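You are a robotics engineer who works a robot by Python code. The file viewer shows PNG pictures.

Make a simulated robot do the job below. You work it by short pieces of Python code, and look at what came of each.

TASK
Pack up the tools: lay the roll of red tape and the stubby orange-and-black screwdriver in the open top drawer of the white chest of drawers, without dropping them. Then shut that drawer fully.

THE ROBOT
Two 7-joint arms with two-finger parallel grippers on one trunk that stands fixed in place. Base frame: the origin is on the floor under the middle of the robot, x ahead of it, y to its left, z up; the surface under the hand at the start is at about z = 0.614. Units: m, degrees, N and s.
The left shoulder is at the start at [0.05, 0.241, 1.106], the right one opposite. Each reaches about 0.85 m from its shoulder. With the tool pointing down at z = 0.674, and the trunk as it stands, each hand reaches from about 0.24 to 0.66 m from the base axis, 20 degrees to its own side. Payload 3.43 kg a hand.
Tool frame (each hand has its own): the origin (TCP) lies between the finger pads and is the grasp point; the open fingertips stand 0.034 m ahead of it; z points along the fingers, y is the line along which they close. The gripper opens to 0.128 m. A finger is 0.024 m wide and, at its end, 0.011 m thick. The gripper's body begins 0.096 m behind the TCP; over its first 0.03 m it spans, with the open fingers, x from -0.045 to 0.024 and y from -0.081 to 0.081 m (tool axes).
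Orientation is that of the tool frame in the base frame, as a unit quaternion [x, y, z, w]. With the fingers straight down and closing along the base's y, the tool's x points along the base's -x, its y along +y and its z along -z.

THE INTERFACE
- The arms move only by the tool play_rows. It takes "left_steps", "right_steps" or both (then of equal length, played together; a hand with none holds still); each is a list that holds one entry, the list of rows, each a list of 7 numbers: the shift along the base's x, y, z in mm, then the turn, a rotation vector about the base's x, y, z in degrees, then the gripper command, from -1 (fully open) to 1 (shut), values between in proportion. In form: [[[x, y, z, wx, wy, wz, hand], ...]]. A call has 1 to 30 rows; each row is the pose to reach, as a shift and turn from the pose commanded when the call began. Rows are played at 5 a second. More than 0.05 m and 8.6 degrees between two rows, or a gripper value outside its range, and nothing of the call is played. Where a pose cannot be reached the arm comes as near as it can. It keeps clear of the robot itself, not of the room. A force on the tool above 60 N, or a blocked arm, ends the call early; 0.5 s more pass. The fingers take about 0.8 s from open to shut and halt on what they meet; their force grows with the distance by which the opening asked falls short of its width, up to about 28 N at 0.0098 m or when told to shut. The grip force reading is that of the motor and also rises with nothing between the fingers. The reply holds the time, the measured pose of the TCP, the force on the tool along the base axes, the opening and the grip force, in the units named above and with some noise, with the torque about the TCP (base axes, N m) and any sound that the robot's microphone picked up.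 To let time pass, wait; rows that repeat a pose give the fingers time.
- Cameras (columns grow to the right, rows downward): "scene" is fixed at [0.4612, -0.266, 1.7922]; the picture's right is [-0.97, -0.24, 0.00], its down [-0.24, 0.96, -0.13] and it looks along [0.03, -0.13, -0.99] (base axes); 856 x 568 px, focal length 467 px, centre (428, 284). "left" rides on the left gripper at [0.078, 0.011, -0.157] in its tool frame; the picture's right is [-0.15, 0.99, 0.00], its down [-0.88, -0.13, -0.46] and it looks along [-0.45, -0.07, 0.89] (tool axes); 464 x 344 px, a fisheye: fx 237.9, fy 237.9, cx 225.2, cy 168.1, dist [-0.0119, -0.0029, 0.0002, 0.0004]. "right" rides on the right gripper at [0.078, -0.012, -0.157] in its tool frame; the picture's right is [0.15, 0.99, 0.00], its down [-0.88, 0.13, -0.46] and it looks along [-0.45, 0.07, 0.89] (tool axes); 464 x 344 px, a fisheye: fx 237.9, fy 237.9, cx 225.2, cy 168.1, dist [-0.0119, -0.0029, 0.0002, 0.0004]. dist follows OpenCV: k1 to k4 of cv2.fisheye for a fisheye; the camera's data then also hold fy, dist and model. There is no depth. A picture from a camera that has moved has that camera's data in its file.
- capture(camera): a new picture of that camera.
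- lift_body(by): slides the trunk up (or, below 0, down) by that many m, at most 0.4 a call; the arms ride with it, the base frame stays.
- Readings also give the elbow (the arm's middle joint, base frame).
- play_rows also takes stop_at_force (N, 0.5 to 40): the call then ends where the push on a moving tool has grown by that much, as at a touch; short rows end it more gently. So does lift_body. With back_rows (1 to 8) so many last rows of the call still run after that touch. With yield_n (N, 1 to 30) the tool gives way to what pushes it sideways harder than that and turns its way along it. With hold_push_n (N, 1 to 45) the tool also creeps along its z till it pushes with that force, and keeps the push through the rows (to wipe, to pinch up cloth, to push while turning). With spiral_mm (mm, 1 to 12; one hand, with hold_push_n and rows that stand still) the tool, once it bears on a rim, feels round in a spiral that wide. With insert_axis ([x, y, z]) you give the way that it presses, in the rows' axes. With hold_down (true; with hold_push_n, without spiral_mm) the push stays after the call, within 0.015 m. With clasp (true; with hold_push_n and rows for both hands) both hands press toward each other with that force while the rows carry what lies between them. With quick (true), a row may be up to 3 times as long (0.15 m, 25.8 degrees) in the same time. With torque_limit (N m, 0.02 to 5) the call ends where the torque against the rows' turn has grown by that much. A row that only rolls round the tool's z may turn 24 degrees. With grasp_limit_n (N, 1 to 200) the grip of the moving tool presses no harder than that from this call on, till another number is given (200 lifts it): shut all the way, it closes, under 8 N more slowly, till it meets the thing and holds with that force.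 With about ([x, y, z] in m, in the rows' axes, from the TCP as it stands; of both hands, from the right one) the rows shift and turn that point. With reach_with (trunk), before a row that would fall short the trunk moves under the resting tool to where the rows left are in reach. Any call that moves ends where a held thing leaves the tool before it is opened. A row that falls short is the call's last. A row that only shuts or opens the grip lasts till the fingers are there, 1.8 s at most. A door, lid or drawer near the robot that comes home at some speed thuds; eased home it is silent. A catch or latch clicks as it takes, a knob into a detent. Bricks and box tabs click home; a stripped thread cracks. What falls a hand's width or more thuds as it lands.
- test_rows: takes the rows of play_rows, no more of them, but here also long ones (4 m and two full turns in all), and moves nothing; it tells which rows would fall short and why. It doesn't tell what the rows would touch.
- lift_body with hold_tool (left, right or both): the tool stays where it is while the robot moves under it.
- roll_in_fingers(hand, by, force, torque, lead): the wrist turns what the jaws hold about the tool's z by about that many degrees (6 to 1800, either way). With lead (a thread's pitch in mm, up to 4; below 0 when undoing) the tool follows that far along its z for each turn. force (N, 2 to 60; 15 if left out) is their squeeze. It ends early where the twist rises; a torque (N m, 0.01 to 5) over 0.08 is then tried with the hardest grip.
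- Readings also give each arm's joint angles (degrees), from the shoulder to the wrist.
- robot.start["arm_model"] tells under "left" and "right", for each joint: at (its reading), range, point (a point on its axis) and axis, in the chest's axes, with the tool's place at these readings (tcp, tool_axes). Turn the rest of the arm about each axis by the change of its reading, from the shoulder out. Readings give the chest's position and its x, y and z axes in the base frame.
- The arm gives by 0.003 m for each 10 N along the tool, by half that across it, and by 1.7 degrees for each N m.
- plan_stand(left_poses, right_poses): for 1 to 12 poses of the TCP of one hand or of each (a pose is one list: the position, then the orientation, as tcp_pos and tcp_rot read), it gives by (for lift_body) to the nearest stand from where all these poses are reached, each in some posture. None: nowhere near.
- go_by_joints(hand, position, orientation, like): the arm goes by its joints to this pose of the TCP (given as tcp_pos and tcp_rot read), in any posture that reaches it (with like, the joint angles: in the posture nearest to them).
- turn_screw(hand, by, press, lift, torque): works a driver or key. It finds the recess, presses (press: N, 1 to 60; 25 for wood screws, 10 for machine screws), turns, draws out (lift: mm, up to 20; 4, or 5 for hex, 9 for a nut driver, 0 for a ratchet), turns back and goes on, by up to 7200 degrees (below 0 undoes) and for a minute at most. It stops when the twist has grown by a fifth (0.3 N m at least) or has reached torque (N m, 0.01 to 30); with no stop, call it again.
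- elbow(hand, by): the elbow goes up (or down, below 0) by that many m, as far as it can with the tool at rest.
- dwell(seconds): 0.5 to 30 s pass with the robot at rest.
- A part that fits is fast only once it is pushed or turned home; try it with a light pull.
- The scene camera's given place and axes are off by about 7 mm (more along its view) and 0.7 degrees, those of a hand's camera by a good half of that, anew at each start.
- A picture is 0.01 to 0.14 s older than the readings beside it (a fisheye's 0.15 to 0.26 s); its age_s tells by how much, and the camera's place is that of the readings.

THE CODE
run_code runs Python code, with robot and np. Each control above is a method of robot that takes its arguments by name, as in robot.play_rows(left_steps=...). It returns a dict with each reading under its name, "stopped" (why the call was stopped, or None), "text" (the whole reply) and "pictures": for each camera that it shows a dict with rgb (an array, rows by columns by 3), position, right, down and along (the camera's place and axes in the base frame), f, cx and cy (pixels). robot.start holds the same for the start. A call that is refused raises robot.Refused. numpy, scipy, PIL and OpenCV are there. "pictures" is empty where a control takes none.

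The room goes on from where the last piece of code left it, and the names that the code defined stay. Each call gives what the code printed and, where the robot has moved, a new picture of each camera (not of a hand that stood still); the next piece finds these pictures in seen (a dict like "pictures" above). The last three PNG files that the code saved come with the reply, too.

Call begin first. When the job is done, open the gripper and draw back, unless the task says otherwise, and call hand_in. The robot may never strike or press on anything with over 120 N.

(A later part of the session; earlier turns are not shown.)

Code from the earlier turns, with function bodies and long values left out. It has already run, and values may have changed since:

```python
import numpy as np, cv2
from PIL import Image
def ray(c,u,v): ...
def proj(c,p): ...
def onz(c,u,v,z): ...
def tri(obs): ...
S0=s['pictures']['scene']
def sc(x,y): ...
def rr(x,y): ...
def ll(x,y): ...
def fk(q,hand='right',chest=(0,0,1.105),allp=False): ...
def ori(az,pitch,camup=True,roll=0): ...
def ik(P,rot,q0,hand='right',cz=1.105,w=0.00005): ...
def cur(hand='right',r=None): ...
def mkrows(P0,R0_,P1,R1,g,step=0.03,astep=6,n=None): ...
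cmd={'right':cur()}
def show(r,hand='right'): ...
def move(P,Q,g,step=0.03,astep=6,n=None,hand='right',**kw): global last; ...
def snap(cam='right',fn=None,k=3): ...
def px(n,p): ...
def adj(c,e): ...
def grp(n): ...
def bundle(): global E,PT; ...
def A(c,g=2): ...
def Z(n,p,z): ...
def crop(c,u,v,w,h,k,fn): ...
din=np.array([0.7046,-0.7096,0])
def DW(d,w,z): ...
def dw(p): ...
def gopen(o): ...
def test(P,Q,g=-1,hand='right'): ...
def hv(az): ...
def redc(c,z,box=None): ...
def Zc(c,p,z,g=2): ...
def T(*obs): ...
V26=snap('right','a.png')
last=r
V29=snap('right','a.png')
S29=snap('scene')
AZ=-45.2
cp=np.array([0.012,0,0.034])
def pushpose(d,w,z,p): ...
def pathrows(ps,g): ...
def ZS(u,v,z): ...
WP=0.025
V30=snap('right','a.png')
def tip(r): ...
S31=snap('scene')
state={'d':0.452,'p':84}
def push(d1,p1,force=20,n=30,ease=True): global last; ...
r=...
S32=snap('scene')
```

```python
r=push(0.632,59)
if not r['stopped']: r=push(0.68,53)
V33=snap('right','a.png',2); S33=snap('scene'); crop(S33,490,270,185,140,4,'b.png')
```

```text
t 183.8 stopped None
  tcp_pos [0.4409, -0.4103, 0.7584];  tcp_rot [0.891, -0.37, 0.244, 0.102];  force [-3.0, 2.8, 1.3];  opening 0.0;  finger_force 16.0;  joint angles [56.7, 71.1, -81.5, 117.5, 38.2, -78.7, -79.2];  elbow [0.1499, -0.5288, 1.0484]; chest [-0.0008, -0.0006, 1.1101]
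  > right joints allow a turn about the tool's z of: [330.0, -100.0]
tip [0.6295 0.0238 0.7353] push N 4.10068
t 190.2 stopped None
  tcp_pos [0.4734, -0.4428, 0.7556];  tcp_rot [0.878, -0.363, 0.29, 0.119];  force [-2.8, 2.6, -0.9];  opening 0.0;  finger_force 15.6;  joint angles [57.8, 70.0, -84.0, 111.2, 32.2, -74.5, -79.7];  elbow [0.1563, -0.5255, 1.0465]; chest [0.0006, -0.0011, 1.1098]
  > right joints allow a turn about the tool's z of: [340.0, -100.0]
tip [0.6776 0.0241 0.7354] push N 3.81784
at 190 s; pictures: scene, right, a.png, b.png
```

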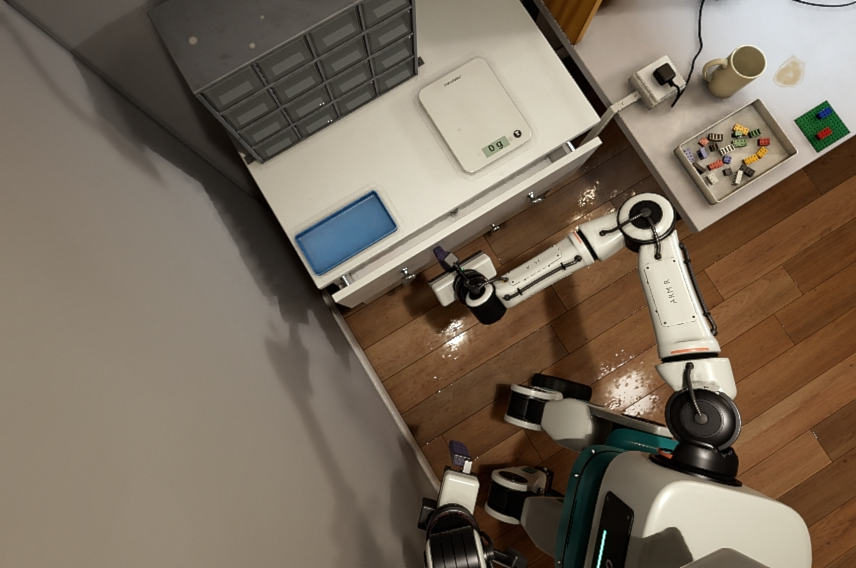

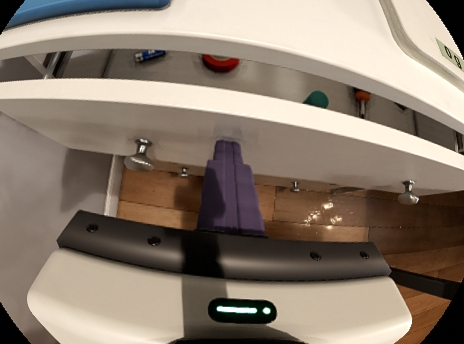

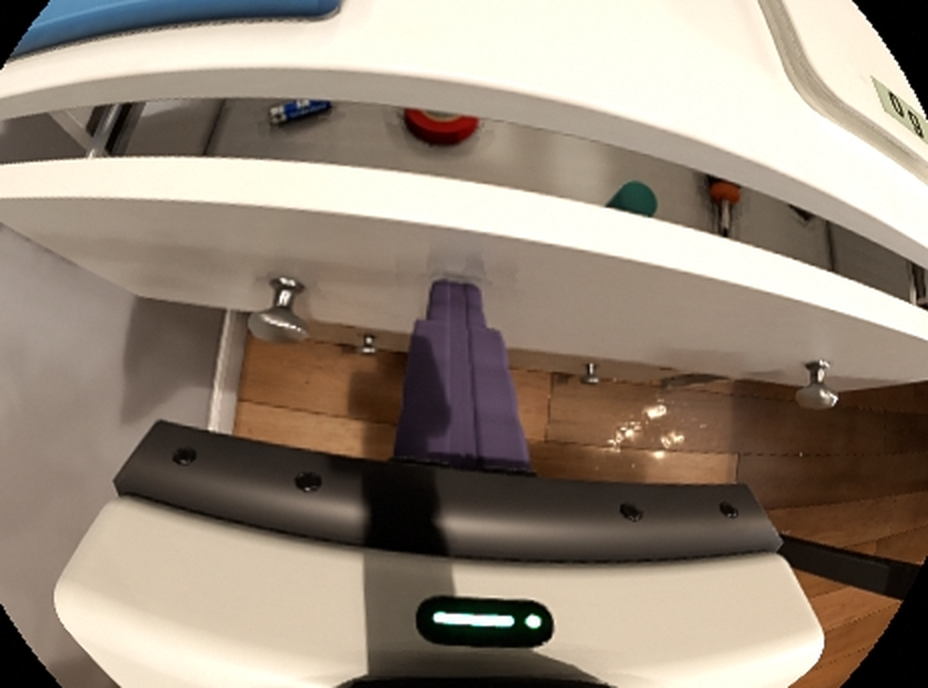

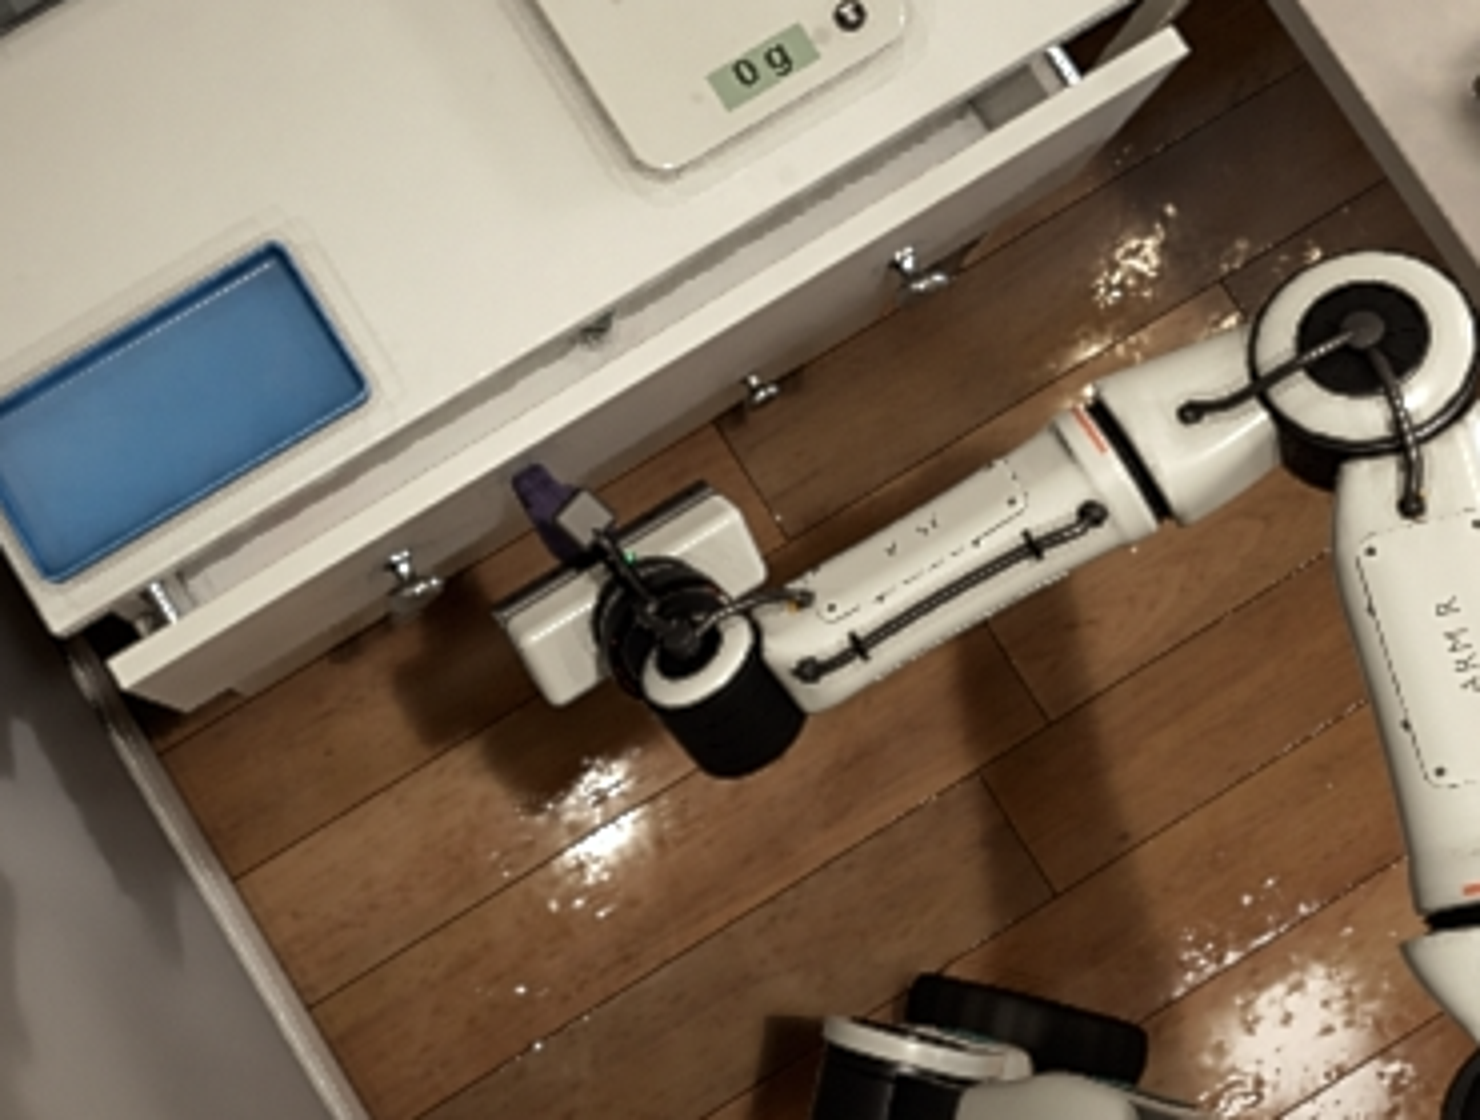

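```python
r=push(0.71,51,force=10,ease=False)
if not r['stopped']: r=push(0.735,51,force=10,ease=False)
if not r['stopped']: r=push(0.755,51,force=10,ease=False)
V34=snap('right','a.png',2); S34=snap('scene'); crop(S34,490,270,185,140,4,'b.png')
```

```text
t 196.8 stopped None
  tcp_pos [0.4945, -0.4642, 0.7543];  tcp_rot [0.871, -0.362, 0.307, 0.125];  force [-3.5, 1.8, 1.6];  opening 0.0;  finger_force 15.6;  joint angles [57.7, 69.1, -83.6, 106.1, 30.7, -71.5, -81.4];  elbow [0.1594, -0.5245, 1.043]; chest [0.0005, -0.001, 1.1098]
  > right joints allow a turn about the tool's z of: [350.0, -100.0]
tip [0.7085 0.024  0.7353] push N 3.74338
t 203.1 stopped None
  tcp_pos [0.5085, -0.4802, 0.7539];  tcp_rot [0.872, -0.362, 0.304, 0.126];  force [-7.1, 5.9, 2.3];  opening 0.0;  finger_force 16.0;  joint angles [58.5, 68.4, -82.9, 101.3, 32.7, -68.8, -85.1];  elbow [0.1659, -0.5215, 1.041]; chest [0.0002, -0.0008, 1.1098]
  > right joints allow a turn about the tool's z of: [360.0, -90.0]
  > heard: click
tip [0.7296 0.0226 0.7347] push N 9.1893
t 205.0 stopped stopped in row 7 (right hand): the force on the tool changed by as much as was asked; the commanded pose now lies on the row's line, as far along as the tool got
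  tcp_pos [0.5088, -0.48, 0.7535];  tcp_rot [0.873, -0.361, 0.303, 0.127];  force [-4.4, 2.6, 3.4];  opening 0.0;  finger_force 15.6;  joint angles [58.4, 68.1, -82.7, 101.2, 32.9, -69.2, -85.3];  elbow [0.1675, -0.5204, 1.0452]; chest [0.0005, -0.0011, 1.1098]
  > right joints allow a turn about the tool's z of: [350.0, -90.0]
  > stopped in row 7 (right hand): the force on the tool changed by as much as was asked; the commanded pose now lies on the row's line, as far along as the tool got
tip [0.7296 0.0229 0.7343] push N 4.945200000000001
at 205 s; pictures: scene, right, a.png, b.png
```

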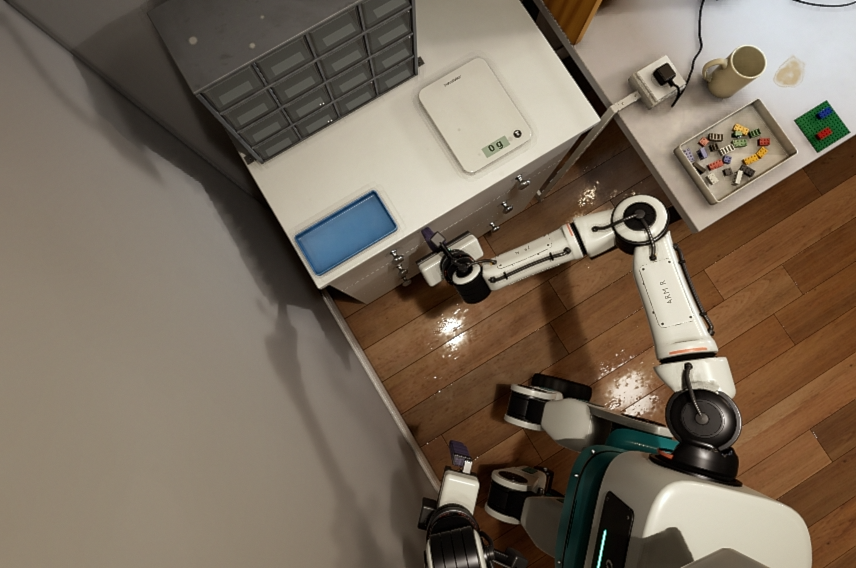

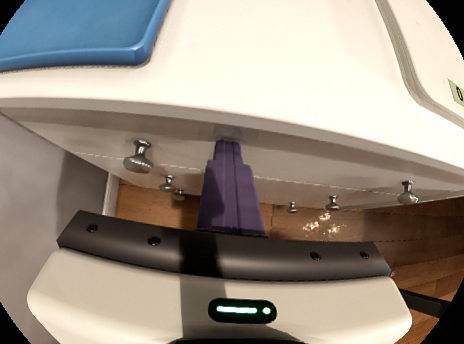

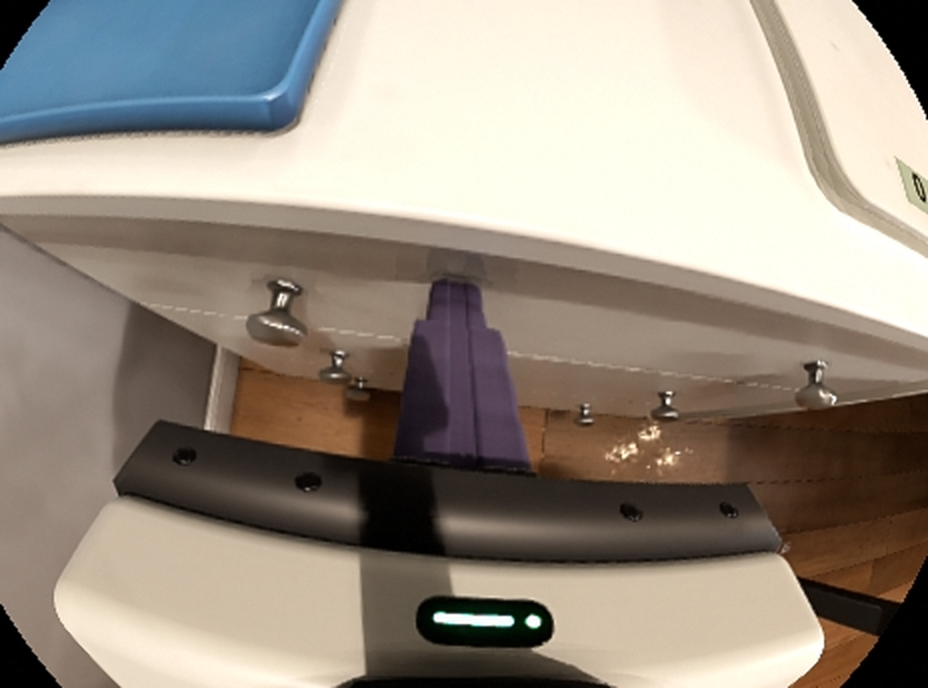

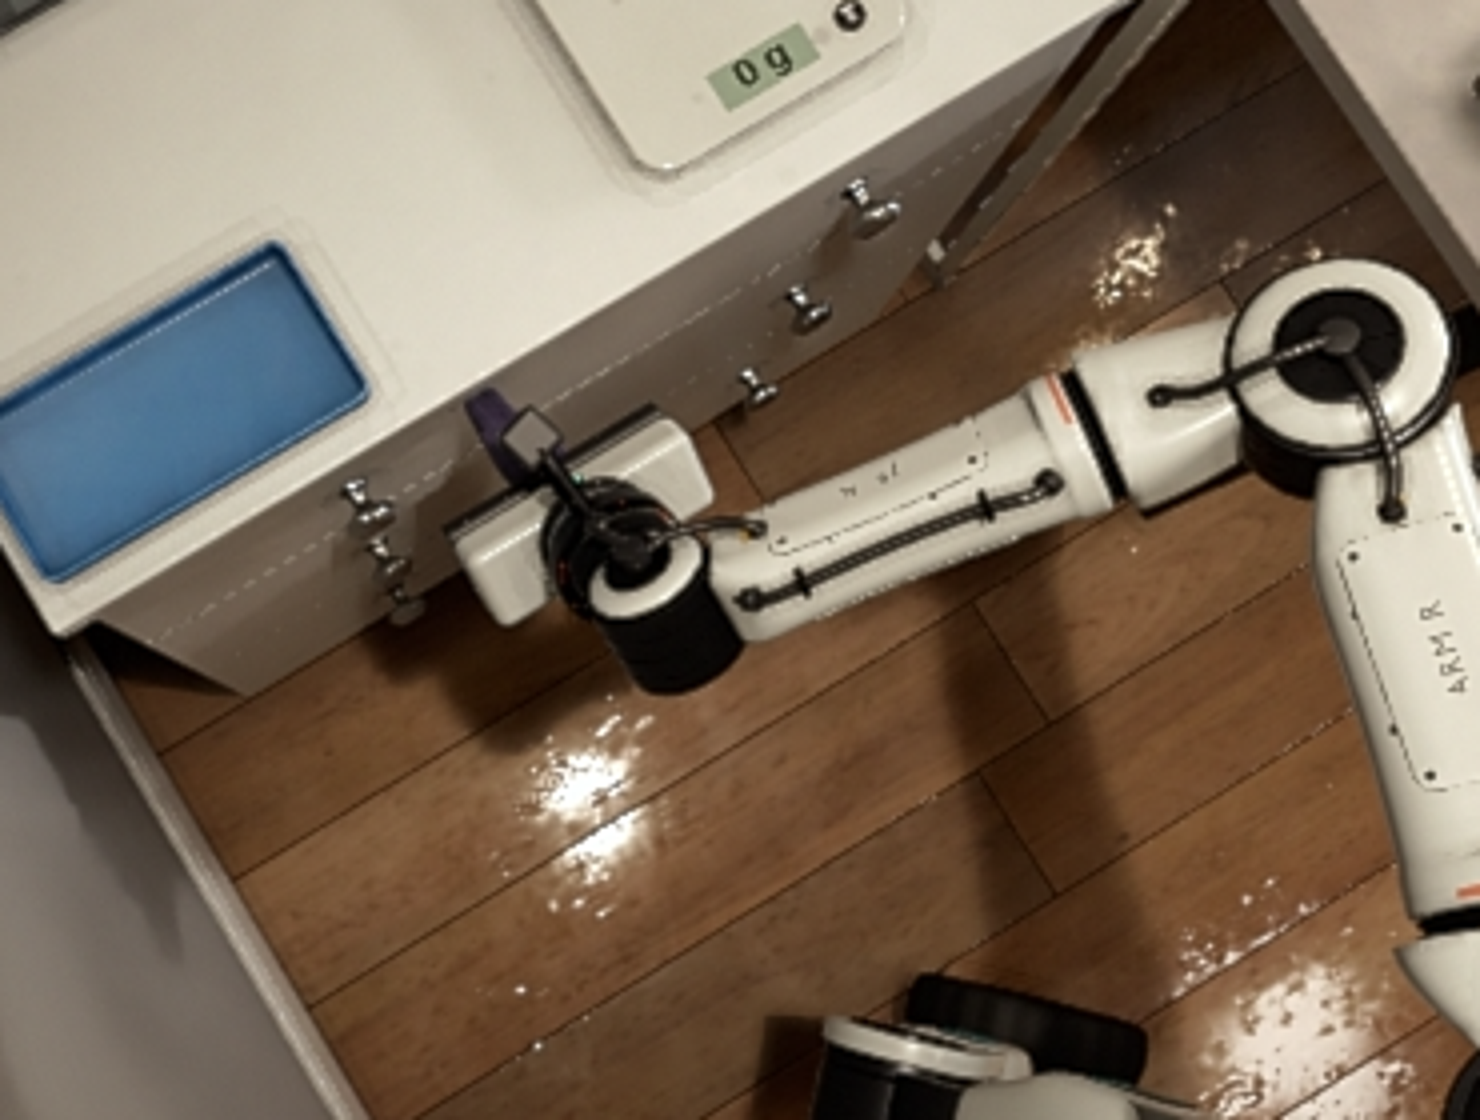

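```python
cmd['right']=(cur()[0],ori(AZ,51))
r=move(*pushpose(0.715,WP,0.735,51),1,step=0.002)
r=move(*pushpose(0.62,WP,0.745,45),1,step=0.015)
r=move(*pushpose(0.58,-0.04,0.80,40),-1,step=0.015)
r=robot.dwell(seconds=3); show(r)
V35=snap('right','a.png',3); S35=snap('scene'); crop(S35,490,270,185,140,4,'b.png')
d=np.abs(S35['rgb'].astype(int)-S0['rgb'].astype(int)).max(2)
Image.fromarray(np.clip(d*3,0,255).astype(np.uint8)).save('c.png')
```

```text
t 206.9 stopped None
  tcp_pos [0.5007, -0.4688, 0.7546];  tcp_rot [0.87, -0.362, 0.307, 0.13];  force [-0.1, -0.1, 1.0];  opening 0.0;  finger_force 15.7;  joint angles [57.8, 68.4, -82.9, 104.2, 31.2, -71.2, -82.9];  elbow [0.1656, -0.5213, 1.0426]; chest [0.0008, -0.0013, 1.1098]
  > right joints allow a turn about the tool's z of: [350.0, -100.0]
t 208.6 stopped None
  tcp_pos [0.4323, -0.3998, 0.7614];  tcp_rot [0.852, -0.357, 0.354, 0.148];  force [-0.1, -0.1, -0.8];  opening 0.0;  finger_force 15.0;  joint angles [52.0, 67.0, -85.9, 123.3, 16.9, -88.7, -67.0];  elbow [0.1619, -0.5175, 1.0253]; chest [0.0008, -0.0013, 1.1098]
  > right joints allow a turn about the tool's z of: [320.0, -130.0]
t 210.4 stopped None
  tcp_pos [0.3566, -0.4149, 0.8123];  tcp_rot [0.838, -0.347, 0.39, 0.16];  force [0.3, 0.6, 0.2];  opening 0.128;  finger_force 0.0;  joint angles [48.6, 80.1, -87.4, 142.3, 9.1, -95.3, -62.7];  elbow [0.1046, -0.5423, 1.0648]; chest [0.0008, -0.0013, 1.1098]
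  > right joints allow a turn about the tool's z of: [240.0, -110.0]
t 213.4 stopped None
  tcp_pos [0.3569, -0.4148, 0.8121];  tcp_rot [0.838, -0.347, 0.39, 0.161];  force [-0.3, -0.8, 0.3];  opening 0.128;  finger_force 0.1;  joint angles [48.6, 80.0, -87.4, 142.2, 9.2, -95.4, -62.8];  elbow [0.1054, -0.5455, 1.0601]; chest [0.0008, -0.0013, 1.1098]
at 213 s; pictures: scene, right, a.png, b.png, c.png
```

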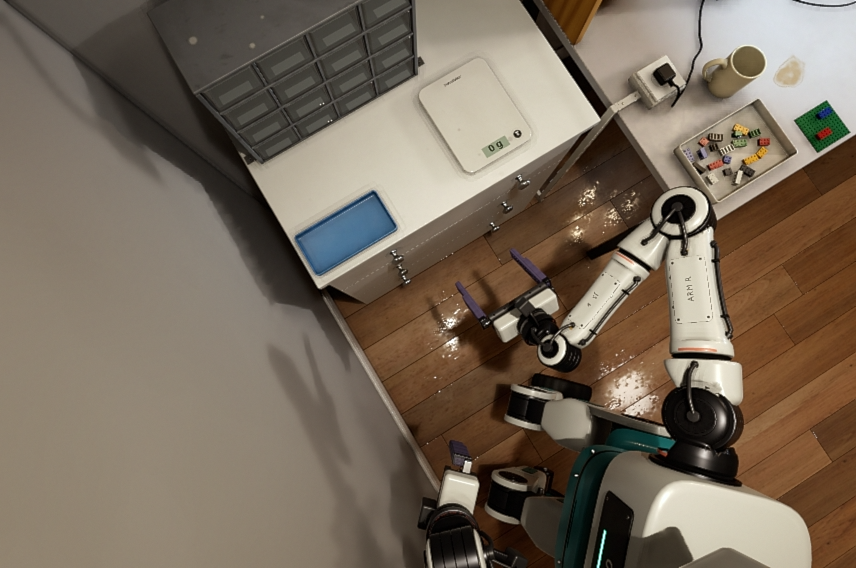

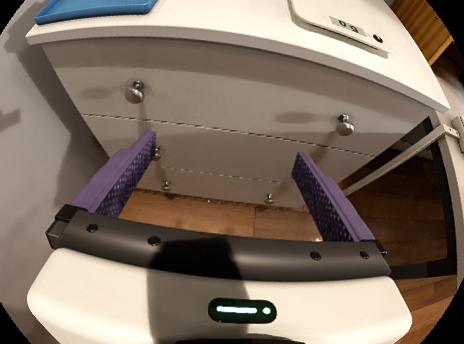

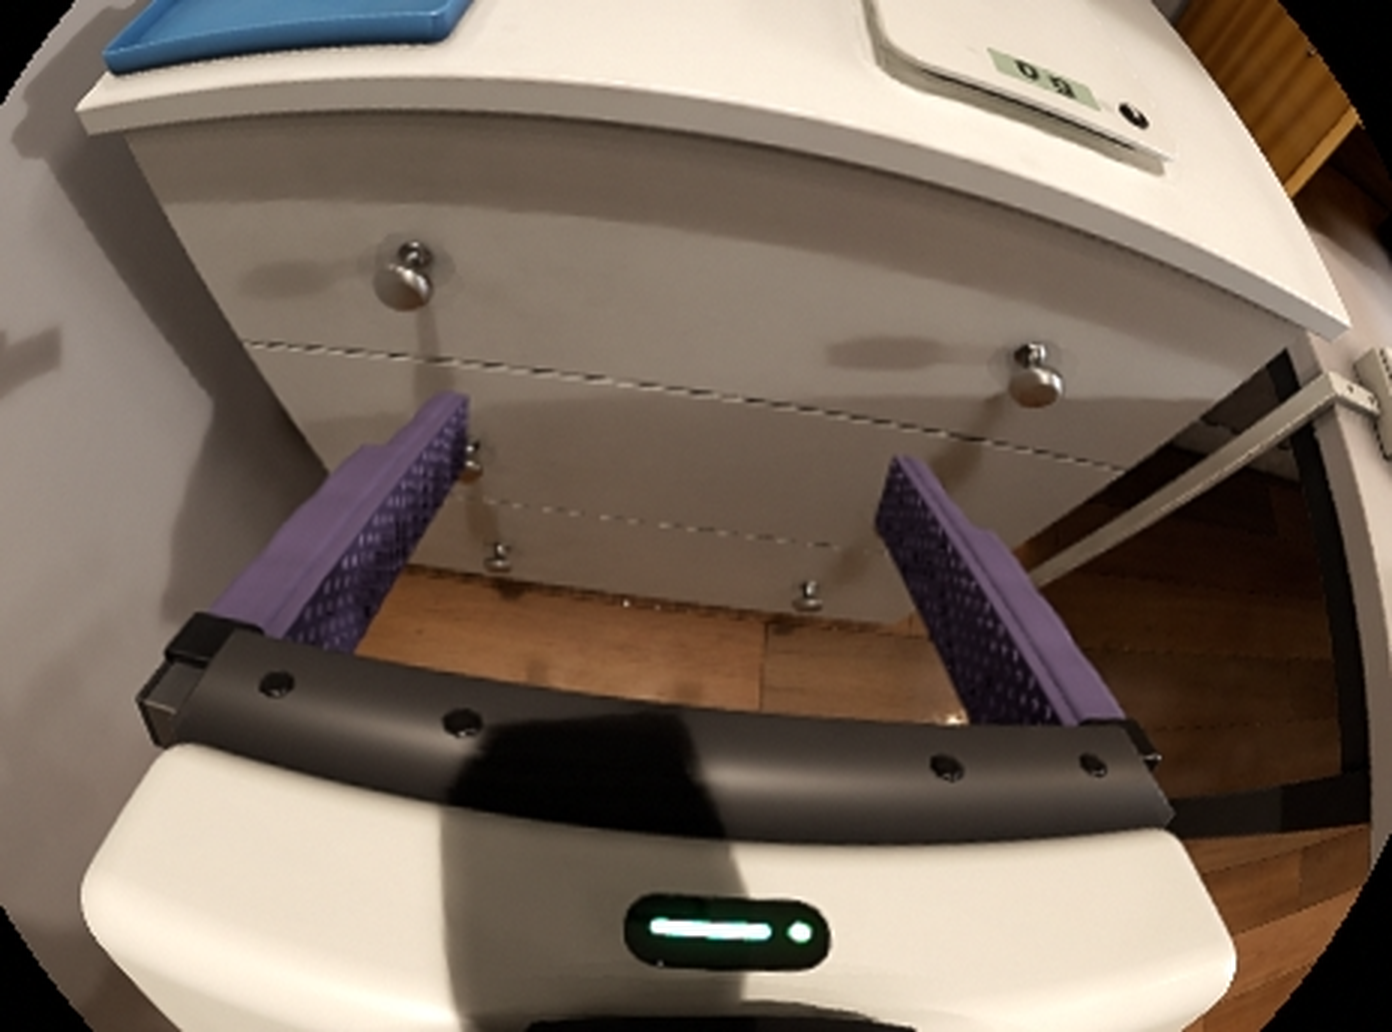

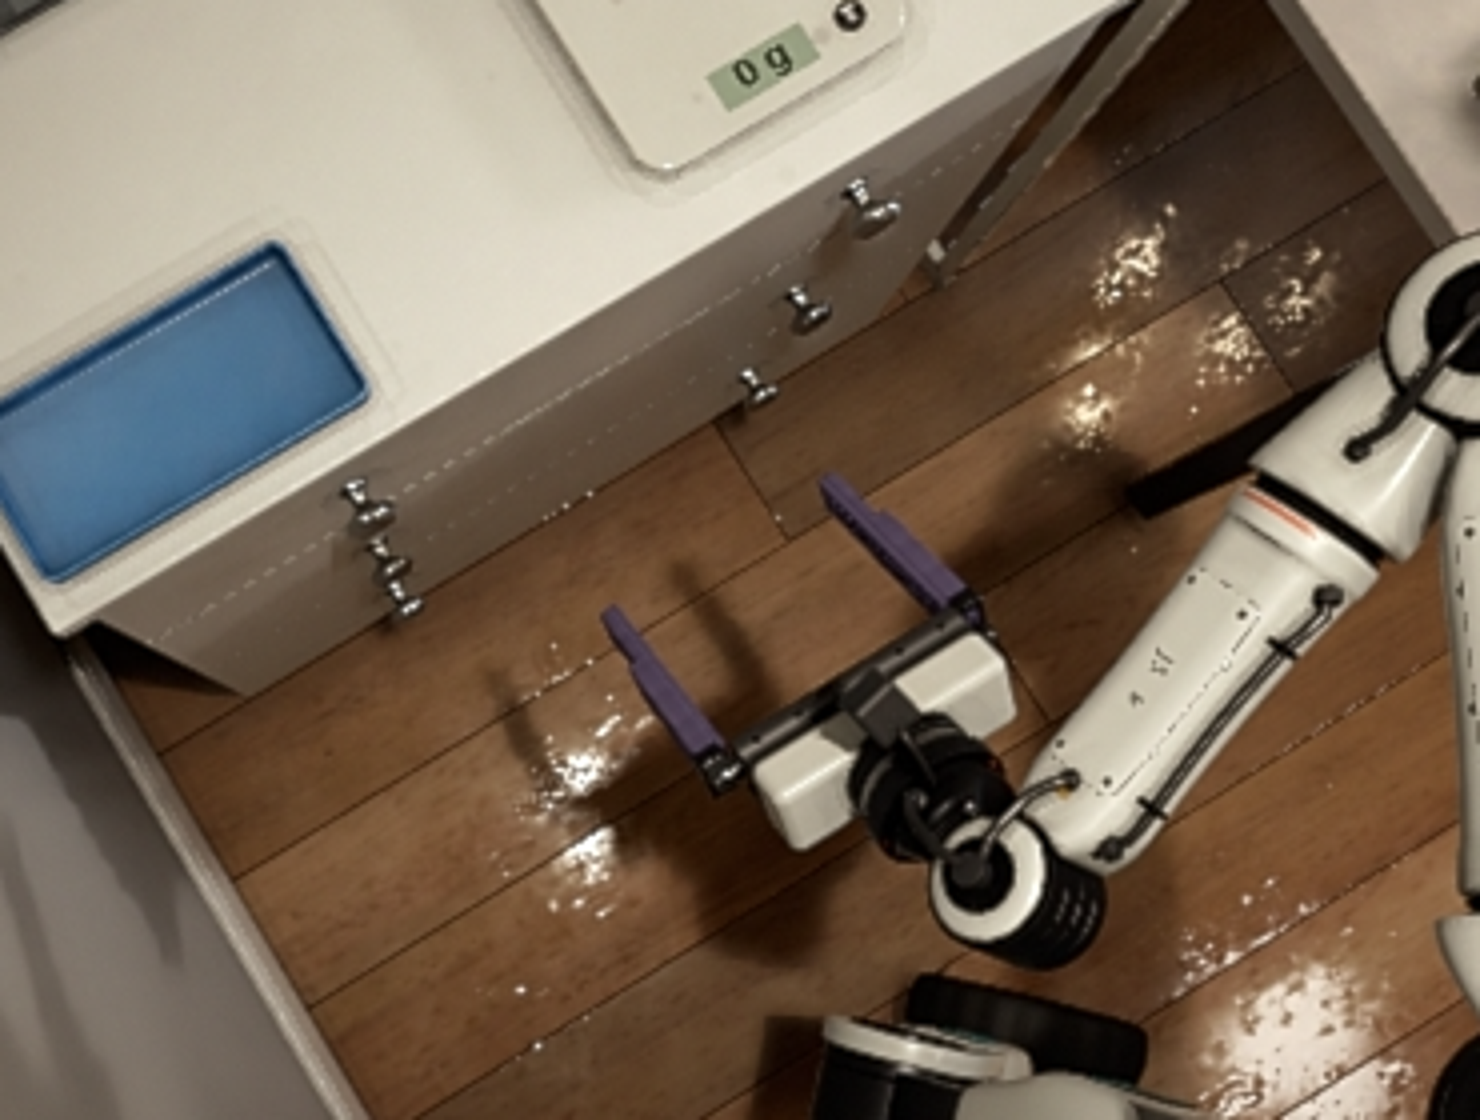

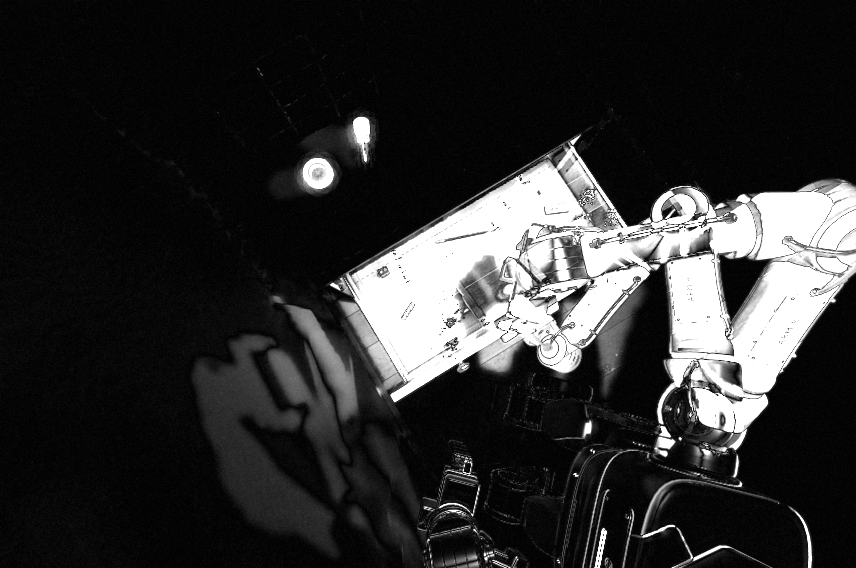

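Request:
hand_in()

```text
Handed in.
```

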